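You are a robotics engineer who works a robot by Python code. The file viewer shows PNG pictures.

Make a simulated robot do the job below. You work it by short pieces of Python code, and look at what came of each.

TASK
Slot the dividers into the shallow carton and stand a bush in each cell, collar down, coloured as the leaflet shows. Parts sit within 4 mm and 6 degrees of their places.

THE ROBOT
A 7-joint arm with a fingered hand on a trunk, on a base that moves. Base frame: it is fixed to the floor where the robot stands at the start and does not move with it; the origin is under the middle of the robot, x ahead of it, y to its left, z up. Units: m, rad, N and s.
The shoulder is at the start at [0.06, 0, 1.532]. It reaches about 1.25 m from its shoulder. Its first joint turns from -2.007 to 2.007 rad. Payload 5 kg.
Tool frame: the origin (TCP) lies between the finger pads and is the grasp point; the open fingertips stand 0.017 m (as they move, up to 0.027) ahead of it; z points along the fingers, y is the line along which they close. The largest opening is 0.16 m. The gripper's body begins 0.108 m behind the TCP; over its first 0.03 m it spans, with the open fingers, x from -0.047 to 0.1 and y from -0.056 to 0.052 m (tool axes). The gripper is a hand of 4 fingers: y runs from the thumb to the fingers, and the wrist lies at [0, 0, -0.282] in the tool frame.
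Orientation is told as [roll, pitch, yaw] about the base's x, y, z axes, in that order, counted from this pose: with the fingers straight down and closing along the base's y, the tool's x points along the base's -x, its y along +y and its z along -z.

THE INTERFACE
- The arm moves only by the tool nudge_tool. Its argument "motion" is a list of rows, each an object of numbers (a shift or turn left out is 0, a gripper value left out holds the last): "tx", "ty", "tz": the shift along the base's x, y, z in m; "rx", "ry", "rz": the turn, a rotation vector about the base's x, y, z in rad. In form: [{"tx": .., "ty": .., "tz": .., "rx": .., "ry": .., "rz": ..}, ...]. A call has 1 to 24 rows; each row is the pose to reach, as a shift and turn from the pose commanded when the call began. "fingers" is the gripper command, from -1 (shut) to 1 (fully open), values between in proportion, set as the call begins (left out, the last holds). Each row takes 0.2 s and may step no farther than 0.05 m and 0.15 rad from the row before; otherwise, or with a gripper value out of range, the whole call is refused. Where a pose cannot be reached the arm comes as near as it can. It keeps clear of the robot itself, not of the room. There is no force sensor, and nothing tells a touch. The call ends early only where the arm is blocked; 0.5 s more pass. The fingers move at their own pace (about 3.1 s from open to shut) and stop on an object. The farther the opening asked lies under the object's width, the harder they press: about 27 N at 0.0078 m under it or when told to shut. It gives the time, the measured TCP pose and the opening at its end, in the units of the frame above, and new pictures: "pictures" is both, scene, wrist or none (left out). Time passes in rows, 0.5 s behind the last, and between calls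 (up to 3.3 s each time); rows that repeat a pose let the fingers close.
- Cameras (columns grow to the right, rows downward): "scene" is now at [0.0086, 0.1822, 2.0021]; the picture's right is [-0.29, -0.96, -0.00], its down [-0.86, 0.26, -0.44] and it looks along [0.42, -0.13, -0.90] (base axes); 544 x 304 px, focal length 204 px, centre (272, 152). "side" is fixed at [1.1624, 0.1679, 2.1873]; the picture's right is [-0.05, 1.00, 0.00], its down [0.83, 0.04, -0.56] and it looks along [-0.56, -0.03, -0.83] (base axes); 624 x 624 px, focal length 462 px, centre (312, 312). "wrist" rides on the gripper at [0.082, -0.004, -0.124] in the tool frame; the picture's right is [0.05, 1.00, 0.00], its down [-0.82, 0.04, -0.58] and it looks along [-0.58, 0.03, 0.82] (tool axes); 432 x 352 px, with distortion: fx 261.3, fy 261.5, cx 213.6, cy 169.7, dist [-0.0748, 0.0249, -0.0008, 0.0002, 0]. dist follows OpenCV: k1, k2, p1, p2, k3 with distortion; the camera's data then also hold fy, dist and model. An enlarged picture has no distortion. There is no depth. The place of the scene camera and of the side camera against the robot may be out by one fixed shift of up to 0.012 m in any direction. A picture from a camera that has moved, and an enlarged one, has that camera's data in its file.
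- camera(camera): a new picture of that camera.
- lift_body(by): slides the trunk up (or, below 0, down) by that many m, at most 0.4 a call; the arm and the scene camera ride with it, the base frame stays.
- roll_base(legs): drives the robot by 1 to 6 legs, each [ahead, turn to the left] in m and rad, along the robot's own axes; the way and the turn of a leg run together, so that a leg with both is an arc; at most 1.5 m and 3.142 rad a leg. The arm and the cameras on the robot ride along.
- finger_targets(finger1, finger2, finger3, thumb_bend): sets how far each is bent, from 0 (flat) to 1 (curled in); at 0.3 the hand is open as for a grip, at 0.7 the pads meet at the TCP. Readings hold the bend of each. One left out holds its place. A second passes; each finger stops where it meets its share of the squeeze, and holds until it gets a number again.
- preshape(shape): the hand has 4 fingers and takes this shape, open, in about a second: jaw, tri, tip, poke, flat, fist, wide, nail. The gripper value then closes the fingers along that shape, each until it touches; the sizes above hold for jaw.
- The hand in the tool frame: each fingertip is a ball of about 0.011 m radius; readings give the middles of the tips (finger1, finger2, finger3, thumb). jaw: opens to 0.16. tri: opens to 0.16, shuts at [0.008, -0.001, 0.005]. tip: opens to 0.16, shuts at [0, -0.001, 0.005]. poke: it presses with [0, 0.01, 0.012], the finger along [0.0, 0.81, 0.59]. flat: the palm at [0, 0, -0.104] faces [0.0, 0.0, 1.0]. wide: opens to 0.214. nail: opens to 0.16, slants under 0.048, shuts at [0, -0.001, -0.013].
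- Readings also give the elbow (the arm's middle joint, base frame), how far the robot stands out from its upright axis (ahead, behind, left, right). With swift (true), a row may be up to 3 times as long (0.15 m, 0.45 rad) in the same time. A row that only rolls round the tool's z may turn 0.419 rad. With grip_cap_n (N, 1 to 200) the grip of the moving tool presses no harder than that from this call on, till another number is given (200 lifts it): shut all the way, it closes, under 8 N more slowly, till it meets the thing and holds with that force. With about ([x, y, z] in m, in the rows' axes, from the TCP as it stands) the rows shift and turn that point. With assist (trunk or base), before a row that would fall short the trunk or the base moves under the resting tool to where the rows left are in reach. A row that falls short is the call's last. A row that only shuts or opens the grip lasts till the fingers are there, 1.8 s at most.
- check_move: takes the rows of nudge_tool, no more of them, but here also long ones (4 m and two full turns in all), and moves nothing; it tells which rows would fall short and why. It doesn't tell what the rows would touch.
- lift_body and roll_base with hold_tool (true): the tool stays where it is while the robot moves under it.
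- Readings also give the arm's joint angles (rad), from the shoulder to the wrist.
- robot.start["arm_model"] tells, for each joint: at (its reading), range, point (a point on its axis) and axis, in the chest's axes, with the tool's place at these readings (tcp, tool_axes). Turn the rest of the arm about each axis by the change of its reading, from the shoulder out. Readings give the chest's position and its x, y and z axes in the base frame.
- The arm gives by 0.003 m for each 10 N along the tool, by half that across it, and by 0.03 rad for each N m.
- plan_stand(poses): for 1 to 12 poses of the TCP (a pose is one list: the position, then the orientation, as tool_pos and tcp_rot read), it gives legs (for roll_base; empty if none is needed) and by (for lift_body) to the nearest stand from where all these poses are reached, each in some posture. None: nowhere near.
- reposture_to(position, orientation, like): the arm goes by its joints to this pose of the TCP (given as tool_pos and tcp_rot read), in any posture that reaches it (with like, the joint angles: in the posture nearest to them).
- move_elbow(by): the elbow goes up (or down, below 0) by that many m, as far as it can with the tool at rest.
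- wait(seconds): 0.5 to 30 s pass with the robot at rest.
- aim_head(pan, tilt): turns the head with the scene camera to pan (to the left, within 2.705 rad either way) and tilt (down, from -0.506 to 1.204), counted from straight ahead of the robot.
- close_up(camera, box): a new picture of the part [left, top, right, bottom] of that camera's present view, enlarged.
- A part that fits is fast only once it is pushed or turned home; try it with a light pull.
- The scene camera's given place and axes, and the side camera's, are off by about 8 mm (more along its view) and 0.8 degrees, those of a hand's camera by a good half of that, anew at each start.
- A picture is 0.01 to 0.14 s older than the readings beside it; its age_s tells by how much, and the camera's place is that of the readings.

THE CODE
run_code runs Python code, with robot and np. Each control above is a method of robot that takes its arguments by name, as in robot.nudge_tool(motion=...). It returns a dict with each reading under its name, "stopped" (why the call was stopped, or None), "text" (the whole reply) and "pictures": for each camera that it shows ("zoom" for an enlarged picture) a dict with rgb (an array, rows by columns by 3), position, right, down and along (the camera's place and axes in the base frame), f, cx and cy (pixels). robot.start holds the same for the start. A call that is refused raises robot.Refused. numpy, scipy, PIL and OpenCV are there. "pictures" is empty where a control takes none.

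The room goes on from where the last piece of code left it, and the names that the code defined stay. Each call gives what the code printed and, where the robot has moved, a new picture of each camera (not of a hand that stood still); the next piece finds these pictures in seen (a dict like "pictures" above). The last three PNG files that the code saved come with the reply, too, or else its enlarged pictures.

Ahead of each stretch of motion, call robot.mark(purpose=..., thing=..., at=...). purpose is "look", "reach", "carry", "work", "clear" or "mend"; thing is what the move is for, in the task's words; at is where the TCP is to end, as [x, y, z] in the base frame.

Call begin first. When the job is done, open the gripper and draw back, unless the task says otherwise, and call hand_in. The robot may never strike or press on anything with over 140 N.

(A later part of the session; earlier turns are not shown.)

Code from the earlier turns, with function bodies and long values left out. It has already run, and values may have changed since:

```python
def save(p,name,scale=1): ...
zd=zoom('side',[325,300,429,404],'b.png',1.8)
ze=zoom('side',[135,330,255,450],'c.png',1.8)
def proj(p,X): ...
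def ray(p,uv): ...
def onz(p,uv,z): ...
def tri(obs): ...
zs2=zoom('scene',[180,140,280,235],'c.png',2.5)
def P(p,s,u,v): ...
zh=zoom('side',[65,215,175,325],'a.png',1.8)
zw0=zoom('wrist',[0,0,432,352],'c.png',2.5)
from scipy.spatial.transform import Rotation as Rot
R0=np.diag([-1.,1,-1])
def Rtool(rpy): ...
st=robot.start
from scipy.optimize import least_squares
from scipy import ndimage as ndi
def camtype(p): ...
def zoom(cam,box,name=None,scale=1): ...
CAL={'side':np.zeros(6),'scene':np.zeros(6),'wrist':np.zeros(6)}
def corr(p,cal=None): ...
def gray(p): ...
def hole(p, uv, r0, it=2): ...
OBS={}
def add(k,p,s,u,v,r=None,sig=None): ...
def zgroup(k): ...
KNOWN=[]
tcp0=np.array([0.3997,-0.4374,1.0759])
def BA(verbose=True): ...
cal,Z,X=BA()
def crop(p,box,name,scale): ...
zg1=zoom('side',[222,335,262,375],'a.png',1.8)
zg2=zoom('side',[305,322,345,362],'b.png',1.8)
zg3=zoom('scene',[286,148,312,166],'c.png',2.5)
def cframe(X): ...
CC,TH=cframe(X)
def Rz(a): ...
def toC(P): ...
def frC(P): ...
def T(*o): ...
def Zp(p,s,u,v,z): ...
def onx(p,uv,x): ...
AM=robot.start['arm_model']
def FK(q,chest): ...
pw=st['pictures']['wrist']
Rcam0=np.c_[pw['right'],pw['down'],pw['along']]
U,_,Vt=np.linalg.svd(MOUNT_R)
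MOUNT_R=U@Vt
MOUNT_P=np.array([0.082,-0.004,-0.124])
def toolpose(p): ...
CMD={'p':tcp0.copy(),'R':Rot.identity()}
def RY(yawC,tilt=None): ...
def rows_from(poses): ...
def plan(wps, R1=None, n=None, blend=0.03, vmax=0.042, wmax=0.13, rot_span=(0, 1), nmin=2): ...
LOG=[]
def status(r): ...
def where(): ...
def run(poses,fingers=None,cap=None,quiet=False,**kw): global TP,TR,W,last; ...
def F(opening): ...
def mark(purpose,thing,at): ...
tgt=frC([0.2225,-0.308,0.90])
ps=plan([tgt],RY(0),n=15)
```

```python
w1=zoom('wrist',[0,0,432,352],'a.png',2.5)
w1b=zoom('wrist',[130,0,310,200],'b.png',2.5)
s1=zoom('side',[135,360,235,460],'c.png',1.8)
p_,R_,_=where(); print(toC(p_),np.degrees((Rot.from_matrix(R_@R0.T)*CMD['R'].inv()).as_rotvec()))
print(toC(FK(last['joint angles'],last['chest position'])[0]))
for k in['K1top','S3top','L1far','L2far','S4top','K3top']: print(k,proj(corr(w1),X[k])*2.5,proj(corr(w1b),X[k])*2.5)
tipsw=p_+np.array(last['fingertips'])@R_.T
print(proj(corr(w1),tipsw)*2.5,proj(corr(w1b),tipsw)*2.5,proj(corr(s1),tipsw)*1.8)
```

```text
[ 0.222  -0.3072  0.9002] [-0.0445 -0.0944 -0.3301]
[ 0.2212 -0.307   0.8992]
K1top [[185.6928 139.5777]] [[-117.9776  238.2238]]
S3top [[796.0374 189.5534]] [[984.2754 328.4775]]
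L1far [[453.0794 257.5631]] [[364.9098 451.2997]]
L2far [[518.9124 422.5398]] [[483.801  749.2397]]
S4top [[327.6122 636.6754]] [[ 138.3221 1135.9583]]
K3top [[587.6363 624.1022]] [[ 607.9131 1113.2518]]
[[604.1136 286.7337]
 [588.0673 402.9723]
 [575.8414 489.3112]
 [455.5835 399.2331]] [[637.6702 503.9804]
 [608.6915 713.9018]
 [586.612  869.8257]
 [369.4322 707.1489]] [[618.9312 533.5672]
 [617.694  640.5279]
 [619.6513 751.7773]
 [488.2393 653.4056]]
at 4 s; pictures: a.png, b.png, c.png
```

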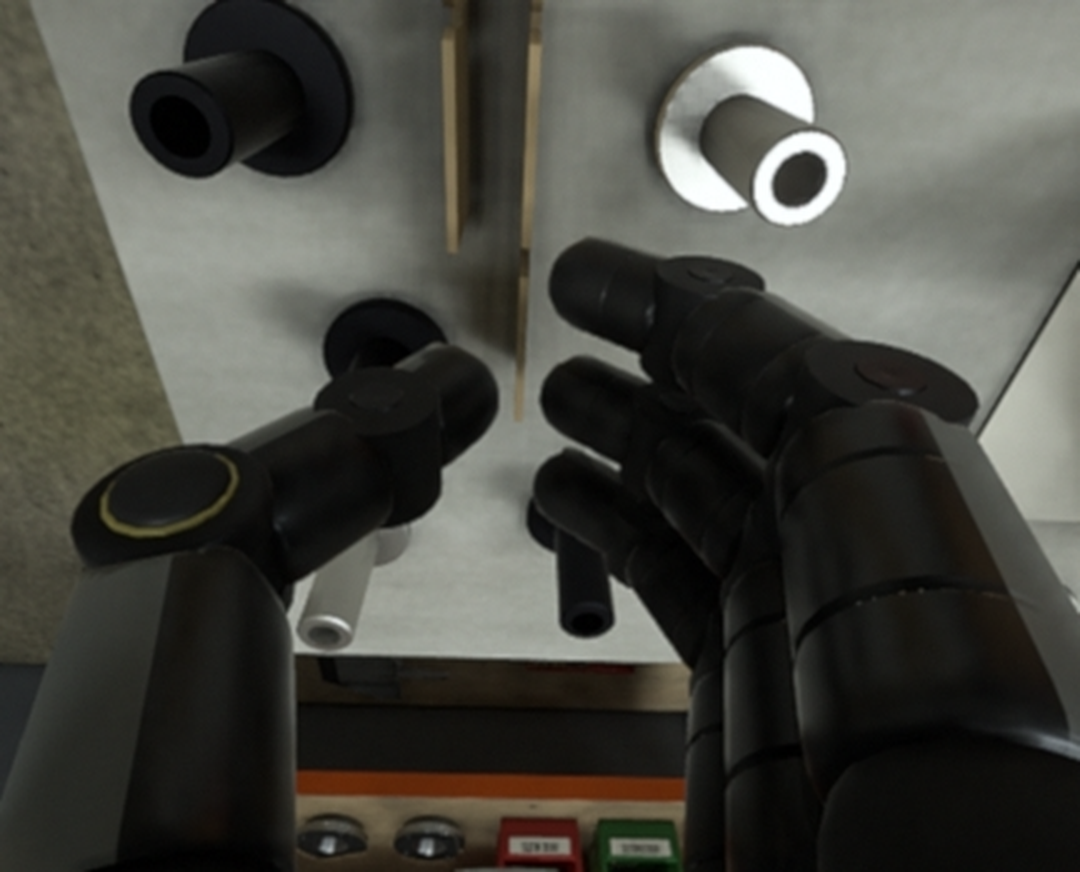

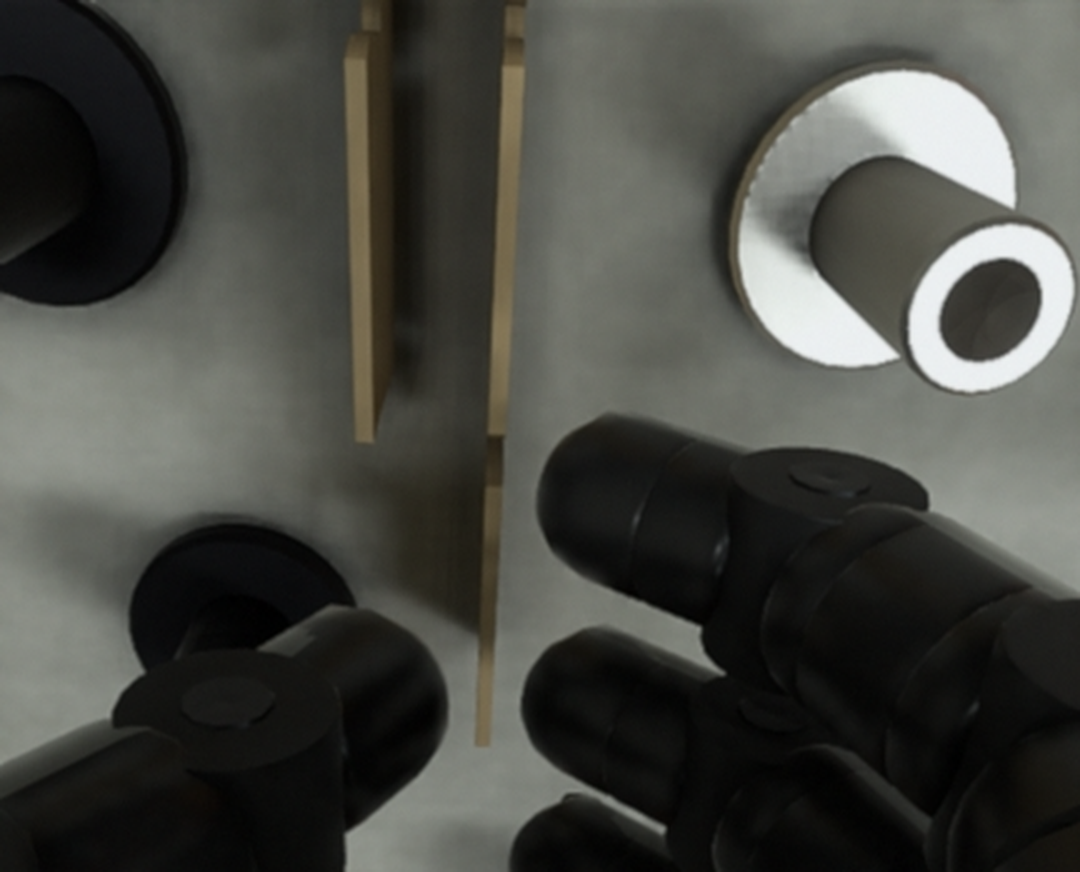

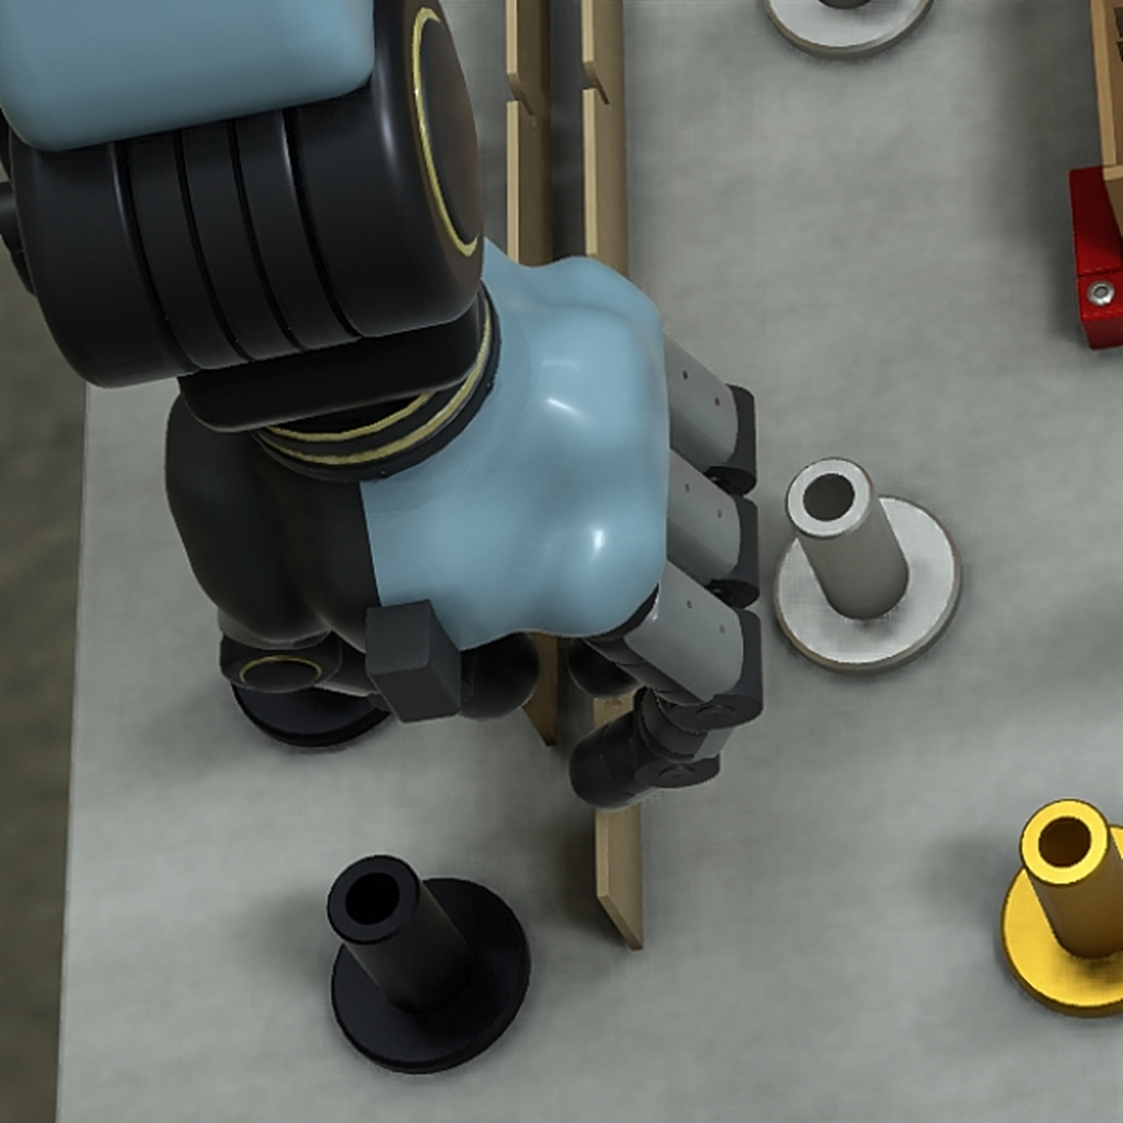

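```python
add('K1top',w1,2.5,181,126,sig=1.0); add('S3top',w1b,2.5,991,310,50,sig=1.2); add('L1far',w1b,2.5,365,442,sig=1.2); add('L2far',w1b,2.5,483,746,sig=1.2)
add('S4top',w1,2.5,325,631); add('K3top',w1,2.5,586,619)
def tip_from_outline(p,s,pts2,r=0.011):
    # direction of a ball's centre from outline points (cone fit), and its angular radius
    D=np.array([ray(p,np.array(q)/s) for q in pts2]); a=np.linalg.lstsq(D,np.ones(len(D)),rcond=None)[0]
    return a/np.linalg.norm(a), np.arccos(1/np.linalg.norm(a))
def edge_pts(p,c,r0,a0,a1,n=25,span=0.3,sign=1):
    g=ndi.gaussian_filter(gray(p),0.7); E=[]
    for a in np.radians(np.linspace(a0,a1,n)):
        rs=np.linspace((1-span)*r0,(1+span)*r0,80); xy=np.array(c)+rs[:,None]*np.array([np.cos(a),np.sin(a)])
        v=ndi.map_coordinates(g,[xy[:,1]-.5,xy[:,0]-.5],order=1,mode='nearest'); E.append(xy[np.argmax(sign*np.gradient(v))])
    return np.array(E)
for nm,c,r0,a0,a1,i in[('f1',(630,500),90,115,235,0),('f2',(603,704),80,120,230,1),('th',(362,703),86,-60,60,3)]:
    E=edge_pts(w1b,np.array(c)/2.5,r0/2.5,a0,a1,span=0.15); d,ang=tip_from_outline(w1b,1,E)
    dist=np.linalg.norm(tipsw[i]-w1b['position']); print(nm,proj(w1b,w1b['position']+d)*2.5,'radius',dist*np.sin(ang),'pred',proj(corr(w1b),tipsw[i])*2.5)
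def in_tool(p,uv,xt,tp,tr):
    q=corr(p); d=tr.T@ray(q,uv); o=tr.T@(q['position']-tp); return o+d*(xt-o[0])/d[0]
for n,uv,xo in[('f1 DIP',(708,276),.0435),('f1 PIP',(893,372),.0435),('th DIP',(376,399),.014),('th PIP',(170,492),.015),('f1 DIP outer',(765,288),.043),('f1 PIP outer',(978,405),.043),('th DIP out',(315,408),.0135),('th PIP out',(72,530),.0135)]:
    print(n,in_tool(w1,np.array(uv)/2.5,xo,p_,R_))
def onu(p,uv,u):
    q=corr(p); o=toC(q['position']); d=ray(q,uv)@Rz(TH); return o+d*(u-o[0])/d[0]
for n,uv in[('f3 PIP',(716,714)),('f3 DIP',(678,775))]: print(n,onu(s1,np.array(uv)/1.8,0.222+0.0435)-toC(p_))
```

```text
f1 [[619.3618 501.6906]] radius 0.010231119733724574 pred [[637.6702 503.9804]]
f2 [[593.3492 705.7741]] radius 0.009992512870415193 pred [[608.6915 713.9018]]
th [[355.4553 707.2949]] radius 0.012495915644243702 pred [[369.4322 707.1489]]
f1 DIP [ 0.0435  0.0313 -0.0174]
f1 PIP [ 0.0435  0.0498 -0.0495]
th DIP [ 0.014  -0.031  -0.0184]
th PIP [ 0.015  -0.0574 -0.0492]
f1 DIP outer [ 0.043   0.041  -0.0204]
f1 PIP outer [ 0.043   0.0581 -0.0564]
th DIP out [ 0.0135 -0.0424 -0.0218]
th PIP out [ 0.0135 -0.0689 -0.0567]
f3 PIP [0.0435 0.0494 0.0408]
f3 DIP [0.0435 0.0325 0.0047]
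at 4 s; pictures: none, as the robot has not moved
```

```python
KNOWN[:]=KNOWN[:4]+[(p,uv,Xk,8) for p,uv,Xk,s in KNOWN[4:]]
tn=np.array([[0.03,0.016,0.006],[0,0.016,0.006],[-0.03,0.016,0.006],[0,-0.0171,0.0035]]); tw=p_+tn@R_.T
for i,uv in[(0,(622,501.7)),(1,(596,705.8)),(3,(355.5,707.3))]: KNOWN.append((w1b,np.array(uv)/2.5,tw[i],1.5))
cal,Z,X=BA(verbose=False); CAL.update(cal); print(cal,Z)
CC,TH=cframe(X); print(CC,np.degrees(TH))
for k in['L1near','L1far','L2near','L2far','K1top','K2top','S3top']: print(k,toC(X[k]),[np.round(proj(corr(p),X[k])[0]-uv,1).tolist() for p,uv,_ in OBS[k]])
print([np.round(proj(corr(p),Xk)[0]-uv,1).tolist() for p,uv,Xk,_ in KNOWN])
print('tcp',toC(p_),'cmd',toC(CMD['p']),'tips',toC(tw))
for uv in[(513,66),(497,434),(492,487),(483,746),(356,58),(365,442)]: print(Zp(w1b,2.5,*uv,Z['div']))
print(Zp(w1b,2.5,502,66,Z['div']),Zp(w1b,2.5,524,66,Z['div']))
```

```text
{'side': array([-0.0053, -0.0031,  0.    ,  0.0006, -0.0013, -0.0054]), 'scene': array([ 0.0076,  0.0073,  0.0191, -0.0071,  0.008 , -0.0019]), 'wrist': array([ 0.0028, -0.0022,  0.0004, -0.002 ,  0.0061, -0.0052])} {'bush': np.float64(0.8625322794630936), 'div': np.float64(0.8405890429164539), 'lf': np.float64(1.0624043316010068), 'rack': np.float64(0.8129538809648903), 'rim': np.float64(0.8703836806087847), 'scr': np.float64(0.8195488432464709), 'tab': np.float64(0.7950924631525891)}
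[0.4    0.0115 0.8704] 12.82717336170816
L1near [-0.0982 -0.3279  0.8406] [[-0.1, -0.2], [0.2, 0.3]]
L1far [ 0.2064 -0.3283  0.8406] [[0.3, 0.2], [-0.3, -0.7], [-0.3, -0.5], [-0.5, -0.7]]
L2near [-0.0365 -0.3062  0.8406] [[-0.1, -0.0], [0.2, 0.3], [0.2, 0.2]]
L2far [ 0.2678 -0.3059  0.8406] [[0.2, -0.1], [-0.4, 0.9], [-0.0, -1.0], [0.0, -1.3]]
K1top [ 0.171  -0.3896  0.8625] [[-0.4, 0.0], [0.5, -0.5], [-0.0, 1.0], [0.2, 0.6]]
K2top [ 0.2675 -0.3603  0.8625] [[-0.0, 0.1], [-0.0, 0.5], [0.1, 0.9]]
S3top [ 0.1752 -0.2387  0.8625] [[0.3, -0.1], [-0.0, 0.0], [-0.8, -0.1]]
[[-2.0, -0.6], [-2.0, -1.7], [-1.6, -1.3], [-3.1, 1.7], [-0.7, -0.2], [0.1, 1.0], [-1.6, -2.1], [-3.7, -5.0], [1.6, -1.4], [1.6, -0.4], [2.2, -0.5], [0.5, 0.7], [0.6, 0.3], [0.3, -1.1]]
tcp [ 0.2227 -0.3065  0.9002] cmd [ 0.2232 -0.3074  0.9   ] tips [[ 0.1928 -0.2903  0.8942]
 [ 0.2228 -0.2906  0.8942]
 [ 0.2528 -0.2908  0.8942]
 [ 0.2225 -0.3236  0.8967]]
[ 0.1512 -0.306   0.8406]
[ 0.2041 -0.3059  0.8406]
[ 0.2135 -0.3063  0.8406]
[ 0.2686 -0.3058  0.8406]
[ 0.1513 -0.328   0.8406]
[ 0.2066 -0.3281  0.8406]
[ 0.1512 -0.3075  0.8406] [ 0.1511 -0.3044  0.8406]
at 4 s; pictures: none, as the robot has not moved
```

```python
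off=CMD['p']-p_
g=frC([0.2232,-0.3060,0.8355])+off
r=run(plan([g],RY(0.3),n=6,rot_span=(0,0.5)))
w2=zoom('wrist',[130,60,310,220],'a.png',2.5)
s2=zoom('side',[135,360,235,460],'b.png',1.8)
```

```text
t 5.2 read [ 0.223  -0.3062  0.8353] rot [0.002, -0.002, 0.225] open 0.0141 q [0.567, 1.482, 0.279, 1.41, -0.85, 0.372, -1.524] chest [-0.0004, -0.0012, 1.5312]
 tips [[0.0301, 0.0171, 0.0061], [-0.0001, 0.0168, 0.0063], [-0.0302, 0.0171, 0.0057], [-0.0001, -0.0207, 0.0037]] bend [0.67, 0.67, 0.67, 0.67]
 cmd [ 0.2237 -0.3068  0.8353] cam-derived [ 0.2236 -0.3063  0.8358] rot err deg (u,v,z) [ 0.1467 -0.1046 -0.2458]
at 5 s; pictures: scene, wrist, side, a.png, b.png
```

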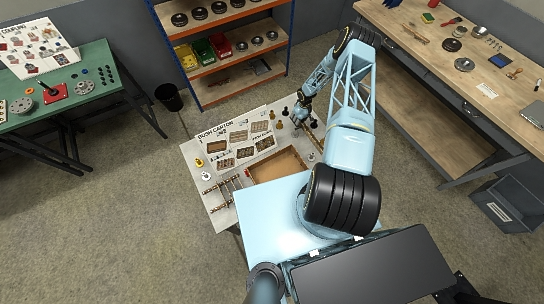

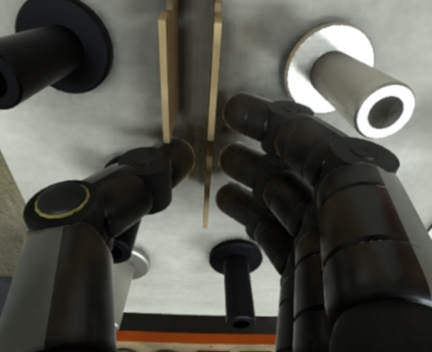

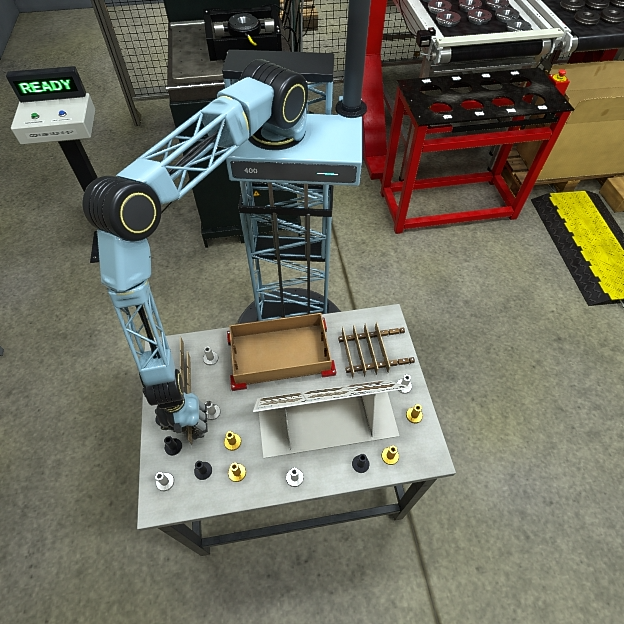

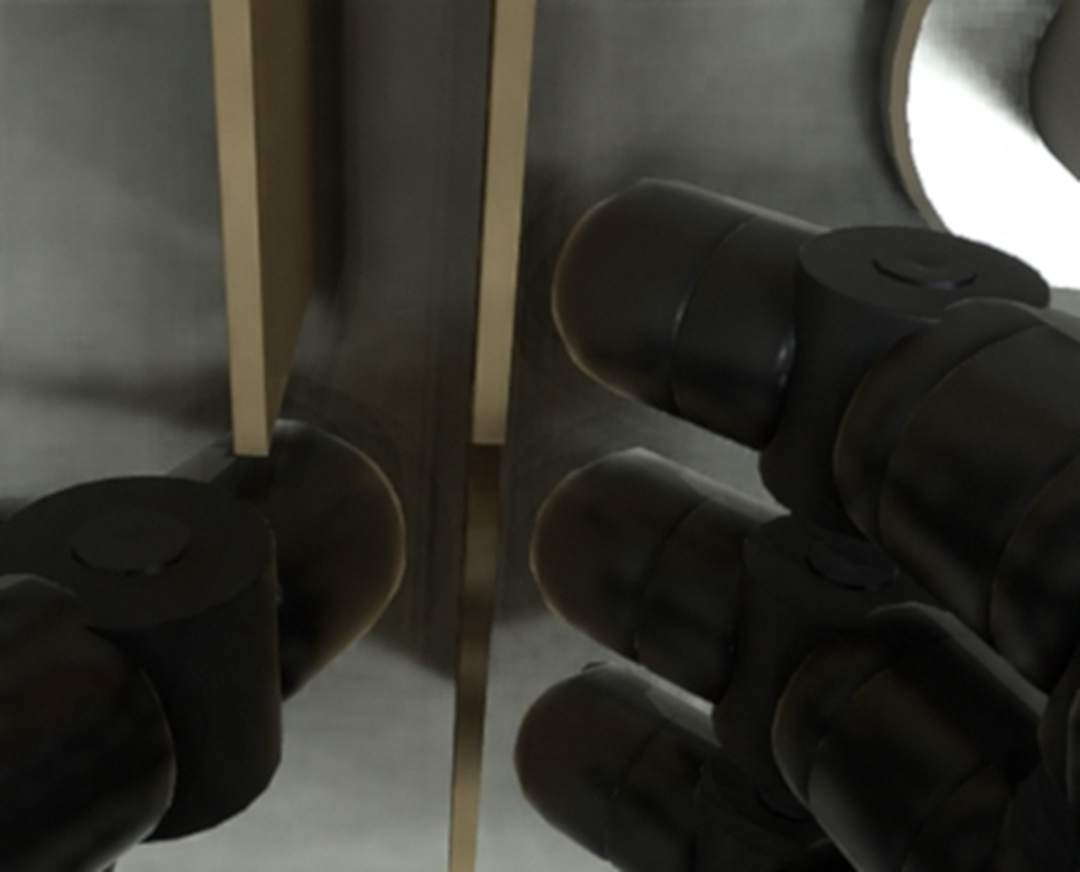

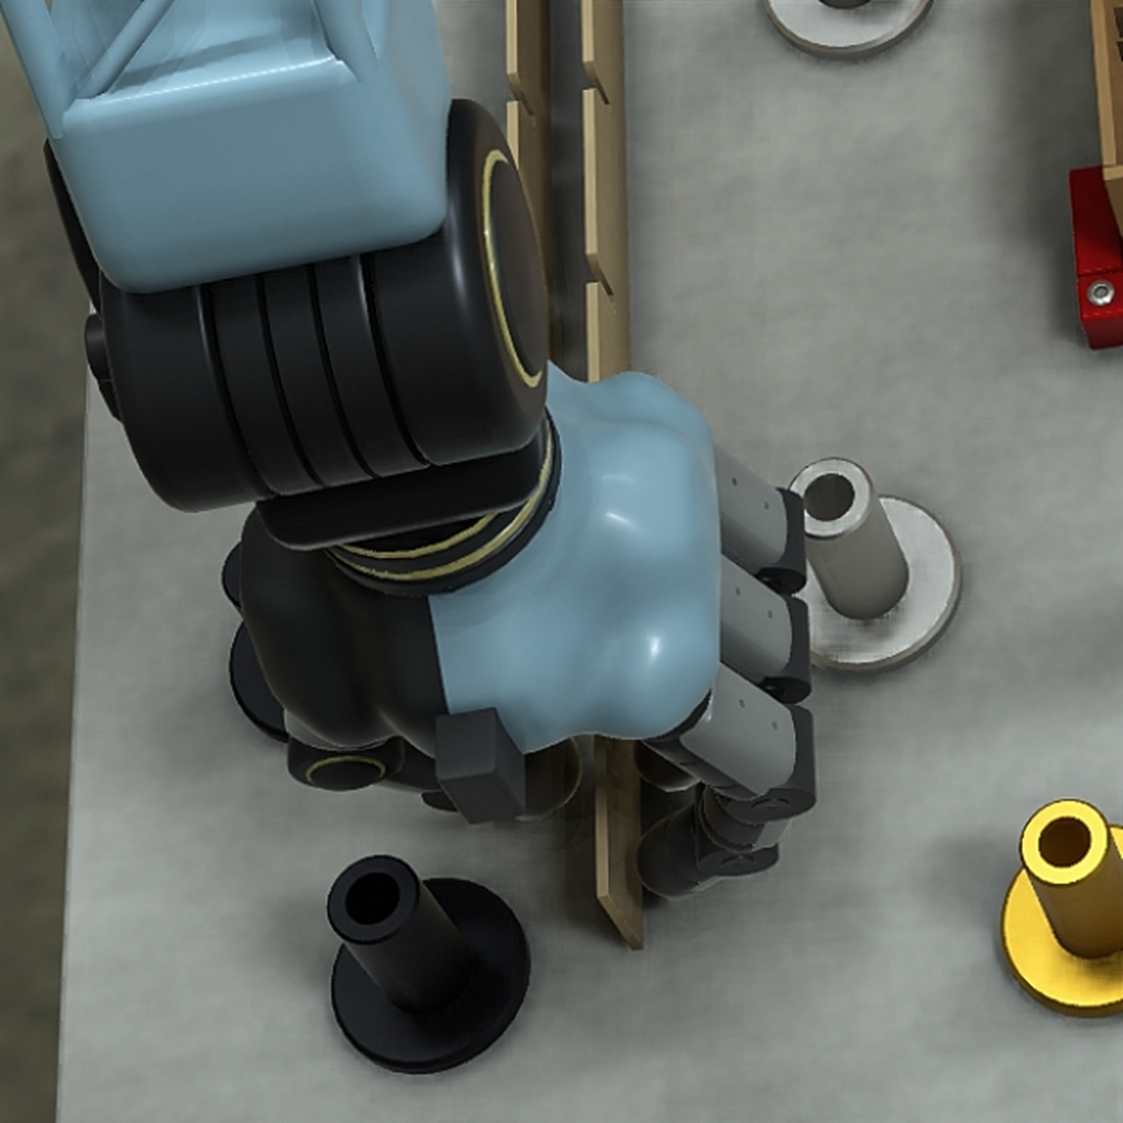

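```python
w2f=zoom('wrist',[0,0,432,352])
add('L1far',w2,2.5,251,455,sig=1.5)
print('L1far',Zp(w2,2.5,251,455,Z['div']),'notch',Zp(w2,2.5,488,443,Z['div']))
c_,ax=hole(w2f,proj(corr(w2f),X['S3top'])[0],17); print(c_,ax,proj(corr(w2f),X['S3top'])); add('S3top',w2f,1,*c_,sig=0.8)
hold=[(CMD['p'].copy(),CMD['R'])]
r=run(hold,fingers=-1)
w3=zoom('wrist',[130,0,310,240],'a.png',2.5)
s3=zoom('side',[135,335,245,445],'b.png',1.8)
```

```text
L1far [ 0.2074 -0.3276  0.8406] notch [ 0.2047 -0.305   0.8406]
[380.5349 112.496 ] (25.89835548400879, 39.50373840332031) [[375.1859 111.7206]]
t 6.7 read [ 0.223  -0.3063  0.8353] rot [0.0, -0.002, 0.225] open 0.0001 q [0.565, 1.482, 0.279, 1.412, -0.85, 0.372, -1.524] chest [-0.0003, -0.0012, 1.5311]
 tips [[0.03, 0.0103, 0.006], [0.0002, 0.01, 0.0058], [-0.0299, 0.0098, 0.0057], [-0.0003, -0.0106, 0.0033]] bend [0.7, 0.7, 0.7, 0.71]
 cmd [ 0.2237 -0.3068  0.8353] cam-derived [ 0.2235 -0.3064  0.8359] rot err deg (u,v,z) [ 0.1226 -0.1192 -0.2527]
at 7 s; pictures: scene, wrist, side, a.png, b.png
```

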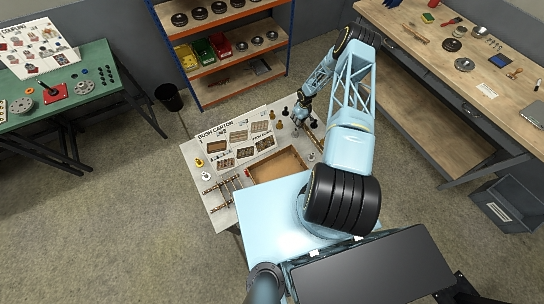

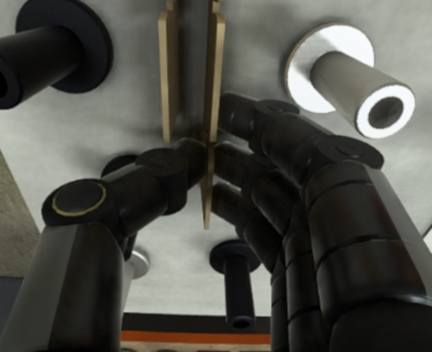

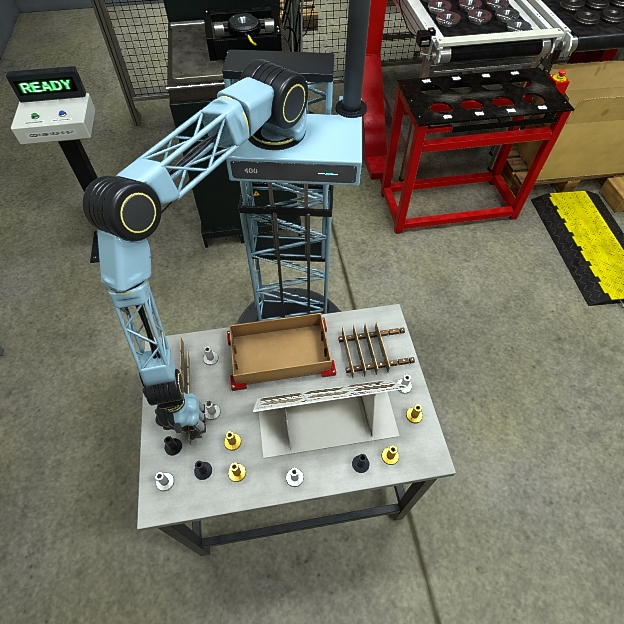

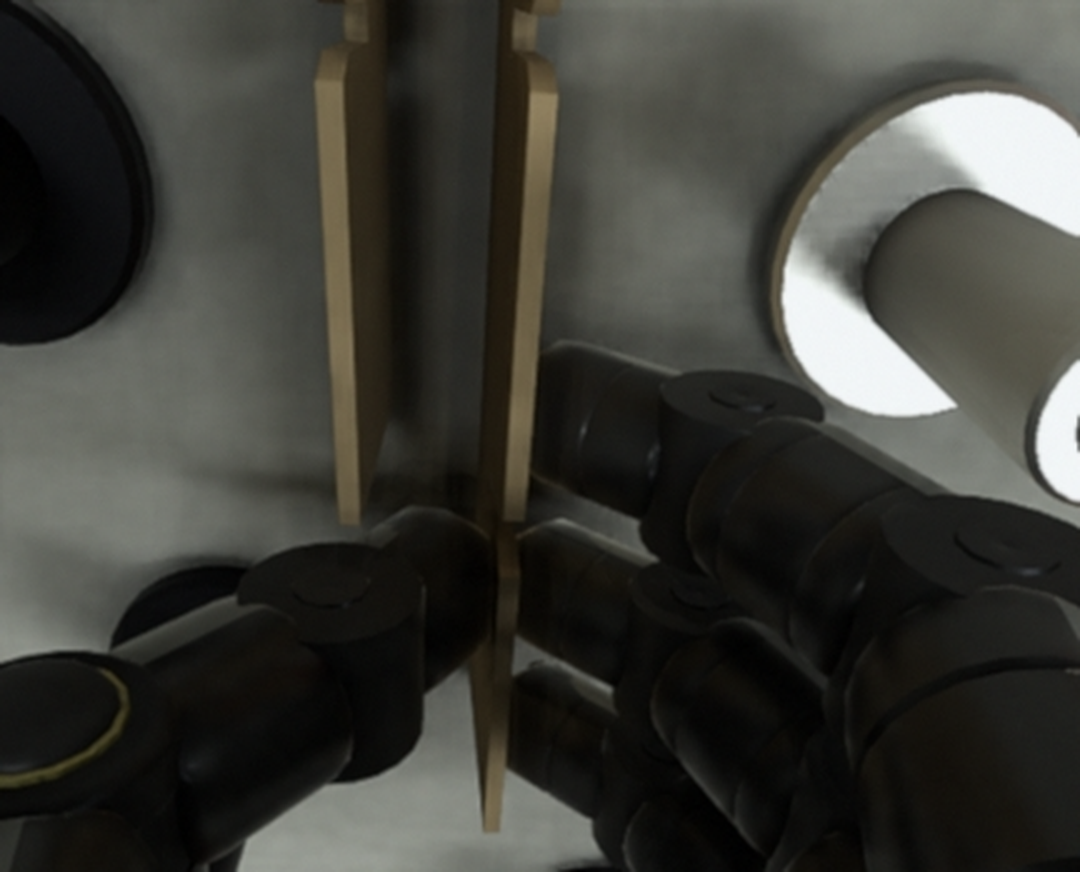

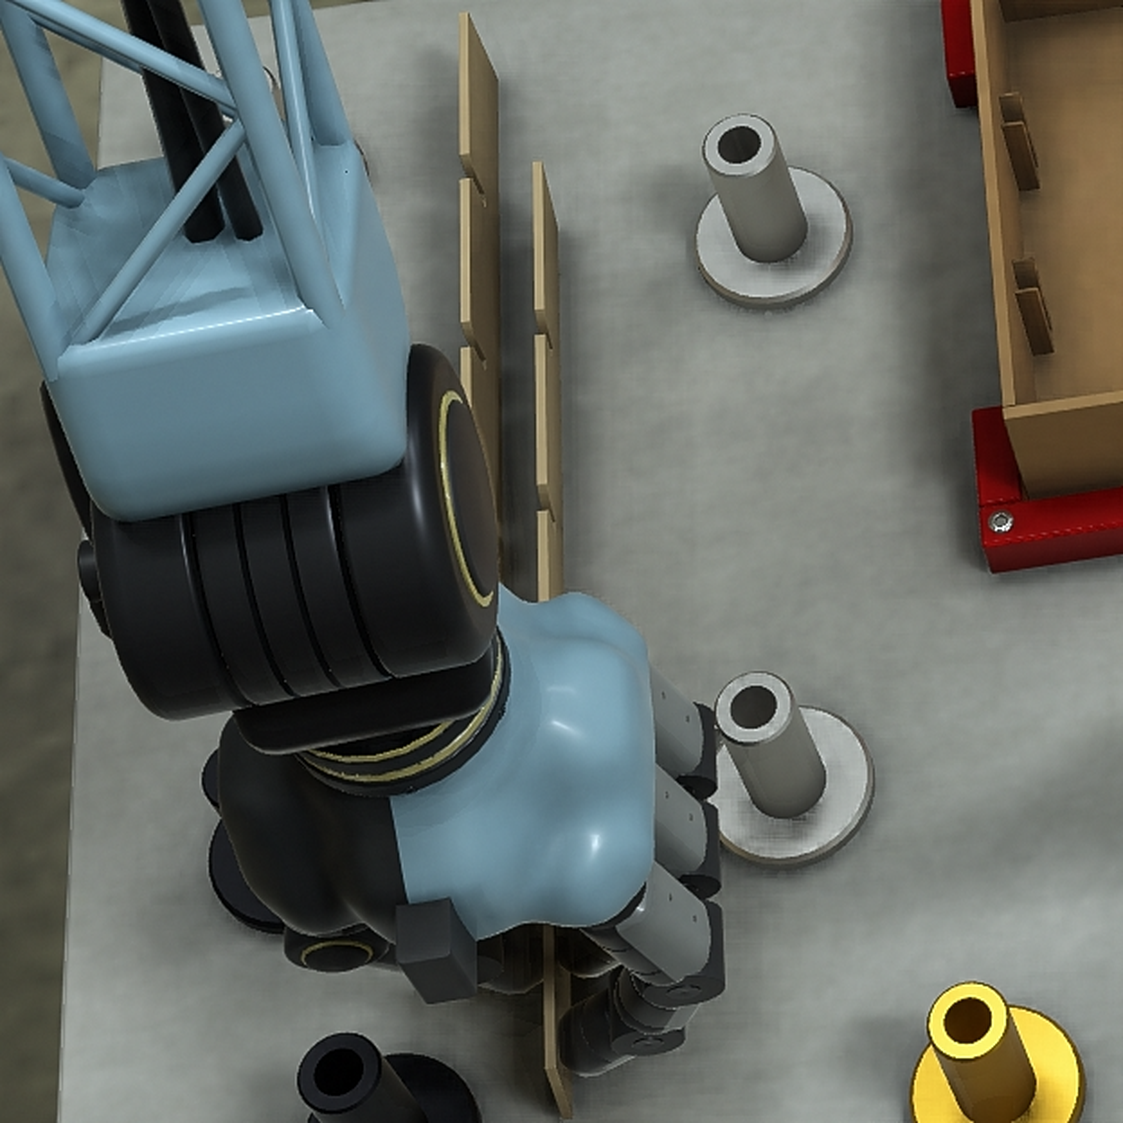

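```python
mark('carry','long divider',frC([0.031,-0.107,0.84]))
r=run(plan([CMD['p']+[0,0,0.09]],n=7))
w4=zoom('wrist',[130,0,310,260],'a.png',2.5)
s4=zoom('side',[135,325,255,445],'b.png',1.8)
c4=zoom('scene',[280,105,345,175],'c.png',2.5)
```

```text
t 8.6 read [ 0.2233 -0.3055  0.9264] rot [0.0, -0.002, 0.225] open 0.0000 q [0.59, 1.312, 0.302, 1.562, -0.829, 0.4, -1.518] chest [-0.0003, -0.0013, 1.5311]
 tips [[0.03, 0.0103, 0.006], [0.0002, 0.01, 0.0058], [-0.0299, 0.0098, 0.0057], [-0.0003, -0.0106, 0.0033]] bend [0.7, 0.7, 0.7, 0.71]
 cmd [ 0.2237 -0.3068  0.9253] cam-derived [ 0.2235 -0.3074  0.9271] rot err deg (u,v,z) [-0.0772 -0.1421 -0.2817]
at 9 s; pictures: scene, wrist, side, a.png, b.png, c.png
```

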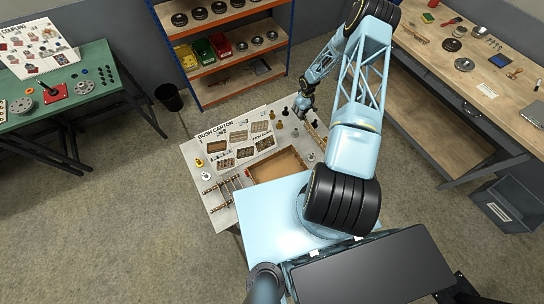

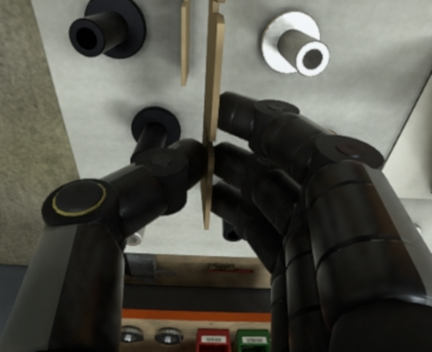

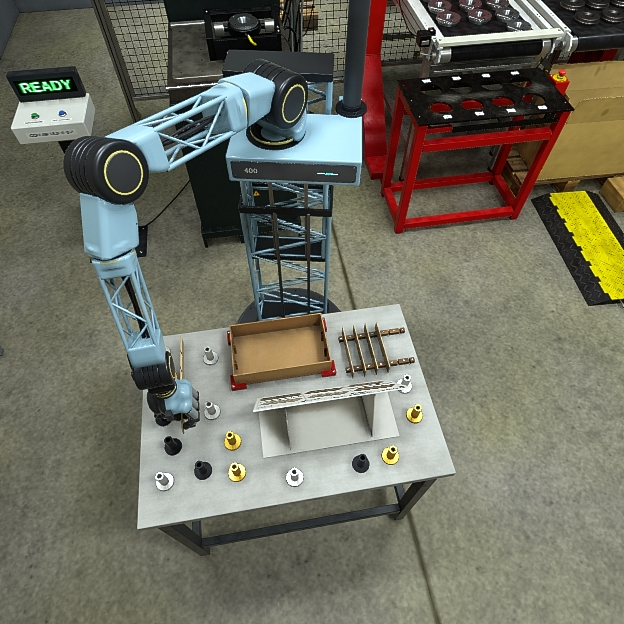

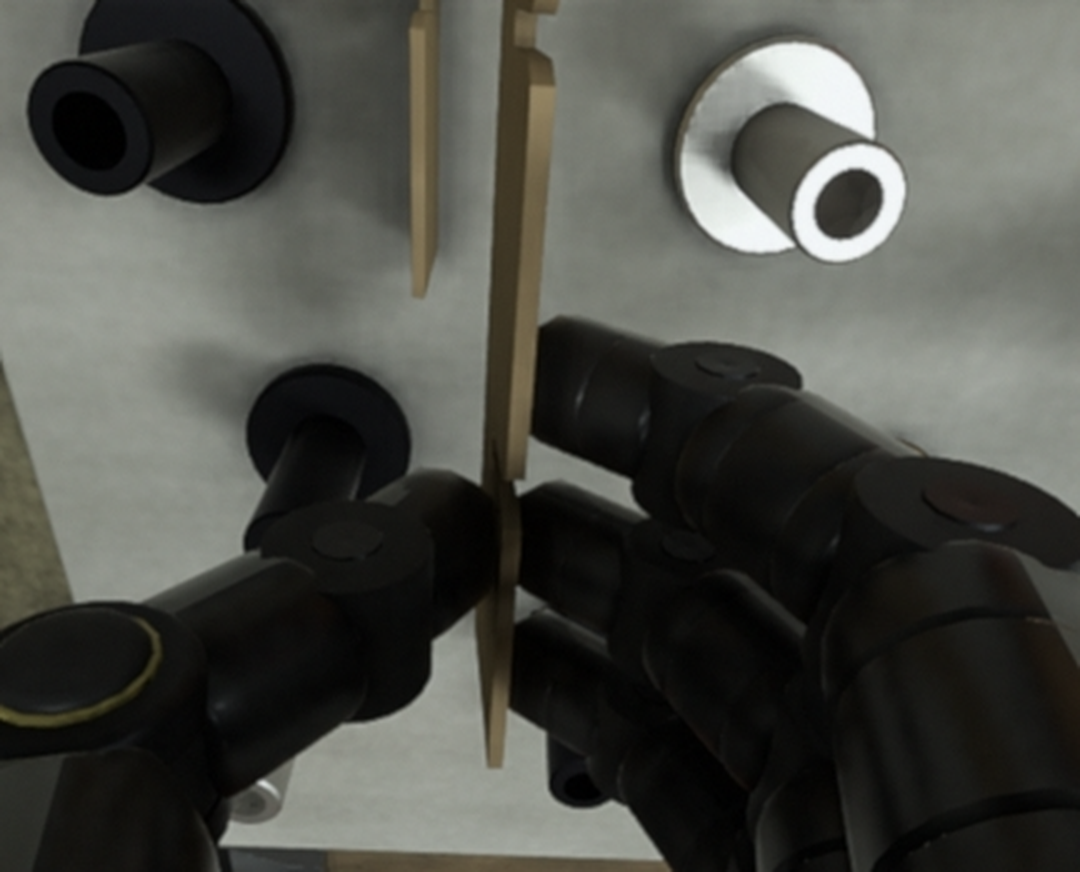

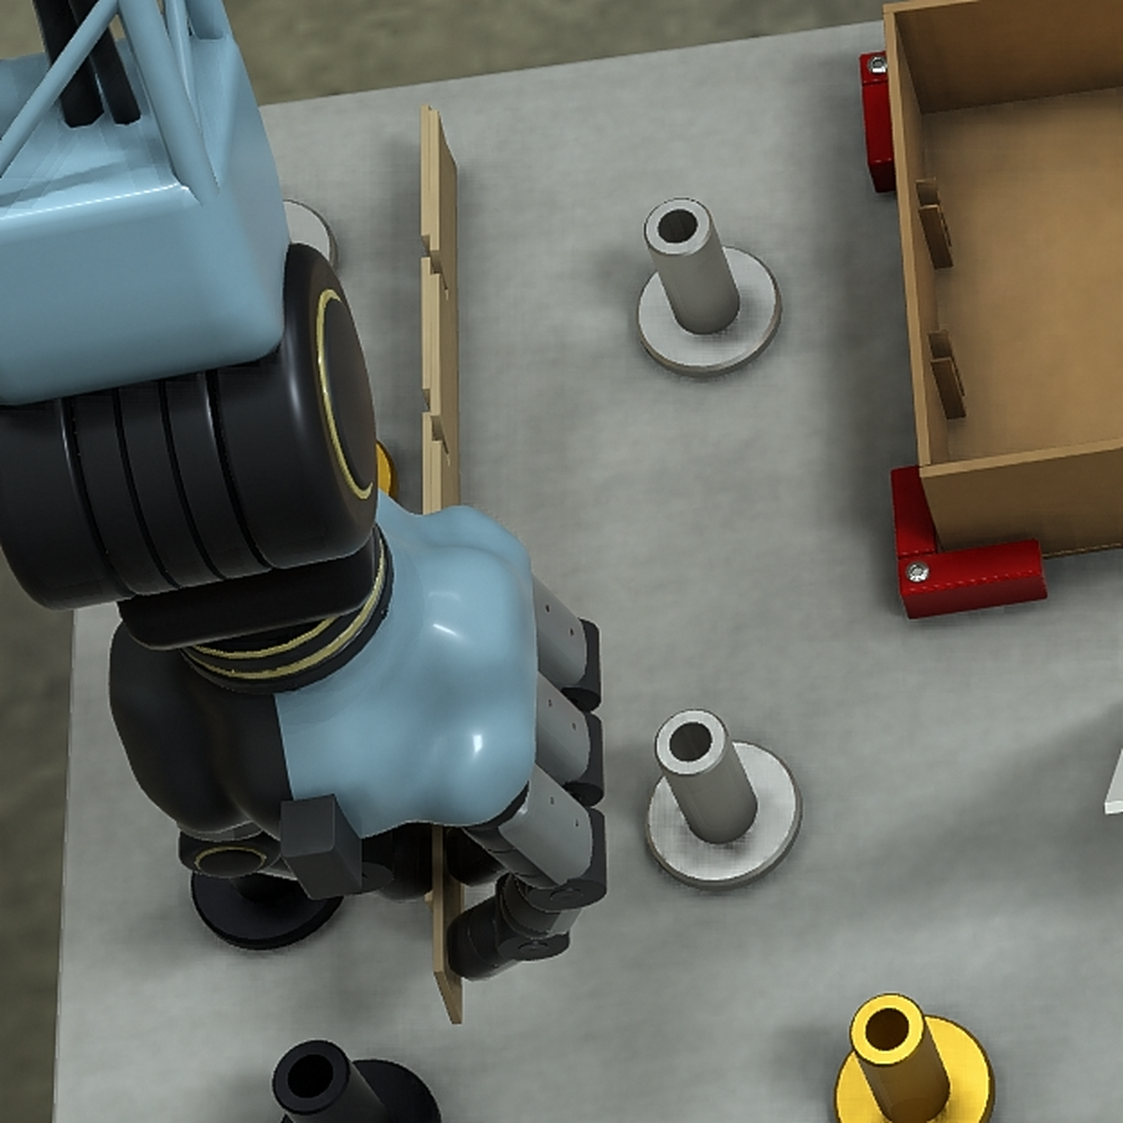

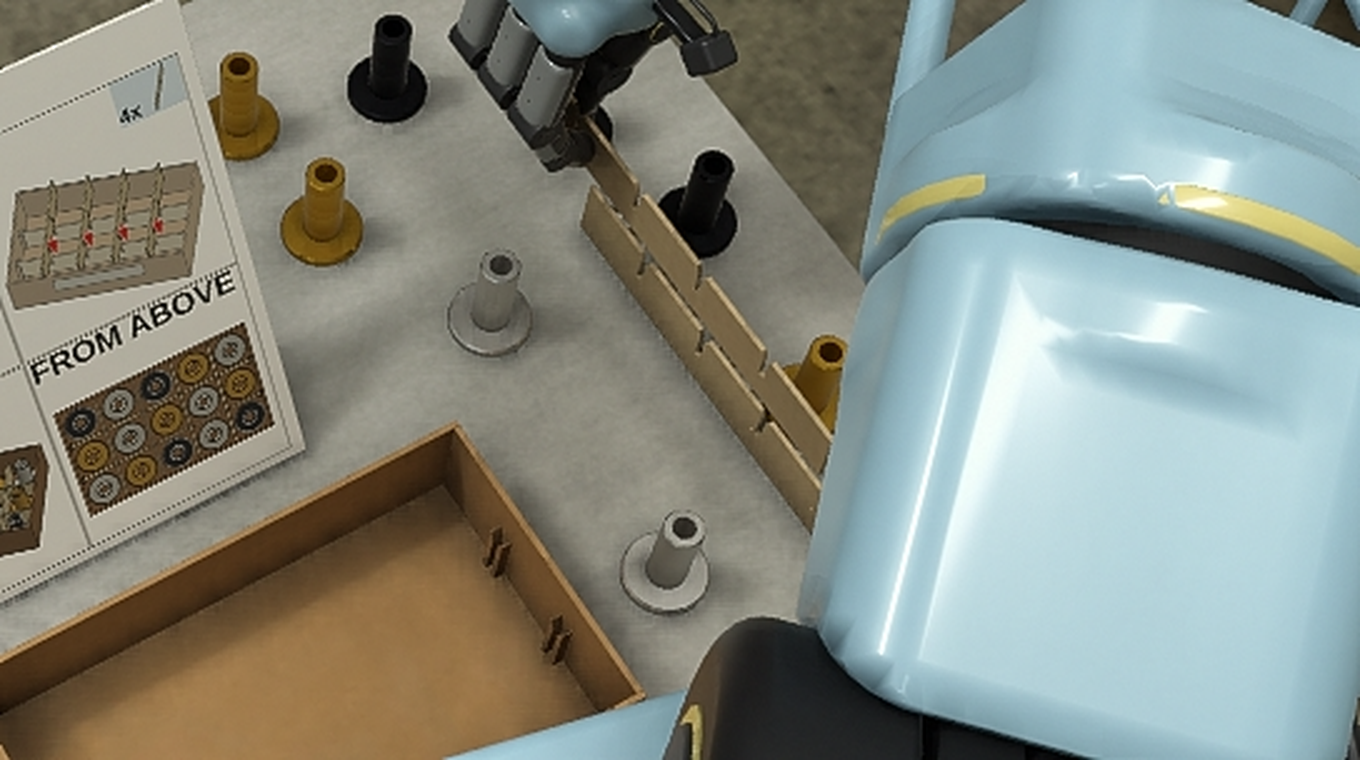

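```python
add('K1top',w4,2.5,88,131,sig=1.0); add('S3top',w4,2.5,848,204,34,sig=1.0); add('L1far',w4,2.5,419,296,sig=1.0)
def refit(keys=()):
    global Z,X,CC,TH
    cal,Z,X=BA(verbose=False); CAL.update(cal); print(cal,{k:round(float(v),4) for k,v in Z.items()})
    CC,TH=cframe(X); print(CC,np.degrees(TH))
    for k in keys: print(k,toC(X[k]),[np.round(proj(corr(p),X[k])[0]-uv,1).tolist() for p,uv,_ in OBS[k]])
refit(['L1far','L2far','K1top','S3top'])
print([np.round(proj(corr(p),Xk)[0]-uv,1).tolist() for p,uv,Xk,_ in KNOWN])
# divider pose in the hand. local: a along (+ = tool -x), n across (+ = tool y), h up
def fitpose(ptobs,lineobs,p0,R0_,prior=(0.01,0.2)):
    def res(x):
        R=Rot.from_rotvec(x[3:]).as_matrix()@R0_; t=p0+x[:3]; r=[]
        for p,uv,L,s in ptobs: r+=list((proj(corr(p),t+R@np.array(L))[0]-uv)/s)
        for p,uv,La,Lb,s in lineobs:
            a,b=proj(corr(p),[t+R@np.array(La),t+R@np.array(Lb)]); d=(b-a)/np.linalg.norm(b-a); e=np.array(uv)-a
            r.append((d[0]*e[1]-d[1]*e[0])/s)
        return np.r_[r,x[:3]/prior[0],x[3:]/prior[1]]
    s=least_squares(res,np.zeros(6),x_scale=0.01); print('res',np.round(s.fun[:-6],1))
    return p0+s.x[:3],Rot.from_rotvec(s.x[3:]).as_matrix()@R0_
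HL=0.1525
A=lambda u,v,s: np.array([u,v])/s
po=[(w4,A(495,767,2.5),(HL,0,0),1),(w4,A(515,479,2.5),(HL-.0642,0,0),1),(w4,A(542,85,2.5),(HL-.1171,0,0),1),
    (s4,A(431,108,1.8),(-HL,0,0),2),(s4,A(439,970,1.8),(HL,0,0),2),(s4,A(458,1022,1.8),(HL,0,-.045),2)]
lo=[(w4,A(503,5,2.5),(0.03,-.0015,-.045),(0.12,-.0015,-.045),1),(w4,A(486,400,2.5),(0.03,-.0015,-.045),(0.12,-.0015,-.045),1),(w4,A(476,630,2.5),(HL,-.0015,-.045),(HL,-.0015,0),1)]
dp,dR=fitpose(po,lo,frC([0.116,-0.306,0.931]),Rz(TH))
print(toC(dp),np.degrees(Rot.from_matrix(Rz(TH).T@dR).as_rotvec()))
inh_p=TR.T@(dp-TP); inh_R=TR.T@dR; print(inh_p,np.degrees(Rot.from_matrix(R0.T@inh_R).as_rotvec()))
```

```text
{'side': array([-0.0072, -0.0021,  0.0029,  0.0015, -0.0004, -0.0049]), 'scene': array([ 0.008 ,  0.0066,  0.0213, -0.007 ,  0.0079, -0.0011]), 'wrist': array([ 0.0022, -0.0024,  0.0005, -0.0034,  0.0099, -0.0018])} {'bush': 0.8644, 'div': 0.8425, 'lf': 1.0634, 'rack': 0.8151, 'rim': 0.8722, 'scr': 0.8219, 'tab': 0.7974}
[0.4003 0.0112 0.8722] 12.790450152226265
L1far [ 0.2059 -0.3271  0.8425] [[0.5, 0.4], [-0.3, -0.7], [-0.4, -0.5], [-0.2, -0.1], [-1.5, -0.9], [0.6, 0.0]]
L2far [ 0.2669 -0.305   0.8425] [[0.2, -0.2], [-0.5, 0.7], [0.0, -1.0], [0.3, -0.5]]
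K1top [ 0.1706 -0.3884  0.8644] [[-0.5, 0.1], [0.5, -0.4], [-0.0, 0.9], [-1.1, 0.5], [1.6, -0.2]]
S3top [ 0.1748 -0.238   0.8644] [[0.3, 0.1], [-0.0, 0.0], [1.5, -0.2], [-1.8, -0.0], [0.3, -0.5]]
[[-2.2, -1.1], [-2.1, -2.1], [-1.7, -1.8], [-3.6, 2.2], [-1.4, 0.6], [-0.6, 1.9], [-2.3, -1.1], [-5.4, -4.0], [2.0, -1.0], [1.9, -0.0], [2.4, -0.1], [0.6, 0.6], [0.7, 0.2], [0.3, -0.8]]
res [ 0.2 -0.1  0.1  0.4  0.2 -0.5 -0.3 -0.  -1.   0.6 -0.3  1.1  0.  -0.   0.3]
[ 0.1152 -0.3045  0.9344] [-4.8682 -0.114  -0.0637]
[ 0.1083  0.0025 -0.0076] [-4.7908  0.0302 -0.1127]
at 9 s; pictures: none, as the robot has not moved
```

```python
def tool_for(objp,objR,inp,inR):
    R=objR@inR.T; return objp-R@inp, Rot.from_matrix(R@R0.T)
objR=Rz(TH-np.pi/2)
tp,tR=tool_for(frC([0.031,0,0.927]),objR,inh_p,inh_R); print(toC(tp),np.degrees(tR.as_euler('xyz')))
ps=plan([frC([0.11,-0.22,0.935]),tp],tR,blend=0.1,wmax=0.11)
print(len(ps)); print(robot.check_move(motion=rows_from(ps))['text'])
r=run(ps)
w5=zoom('wrist',[0,0,432,352],'a.png',2.5)
s5=zoom('side',[215,285,345,415],'b.png',1.8)
c5=zoom('scene',[235,125,325,195],'c.png',2.5)
```

```text
[ 0.0294 -0.1083  0.9193] [  4.7908  -0.0349 -77.0983]
18
every row is in reach
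fingertips at the last pose, as now bent (base frame): [[0.455, -0.055, 0.915], [0.462, -0.085, 0.915], [0.469, -0.114, 0.915], [0.442, -0.089, 0.916]]
t 12.5 read [ 0.0276 -0.1066  0.9196] rot [0.08, -0.002, -1.35] open 0.0000 q [0.276, 1.246, 0.03, 2.224, -0.016, -0.4, -0.475] chest [-0.0003, -0.0012, 1.5311]
 tips [[0.03, 0.0103, 0.006], [0.0002, 0.01, 0.0058], [-0.0299, 0.0098, 0.0057], [-0.0003, -0.0106, 0.0033]] bend [0.7, 0.7, 0.7, 0.71]
 cmd [ 0.0294 -0.1083  0.9193] cam-derived [ 0.0272 -0.1087  0.9211] rot err deg (u,v,z) [-0.2883  0.1833 -0.331 ]
at 13 s; pictures: scene, wrist, side, a.png, b.png, c.png
```

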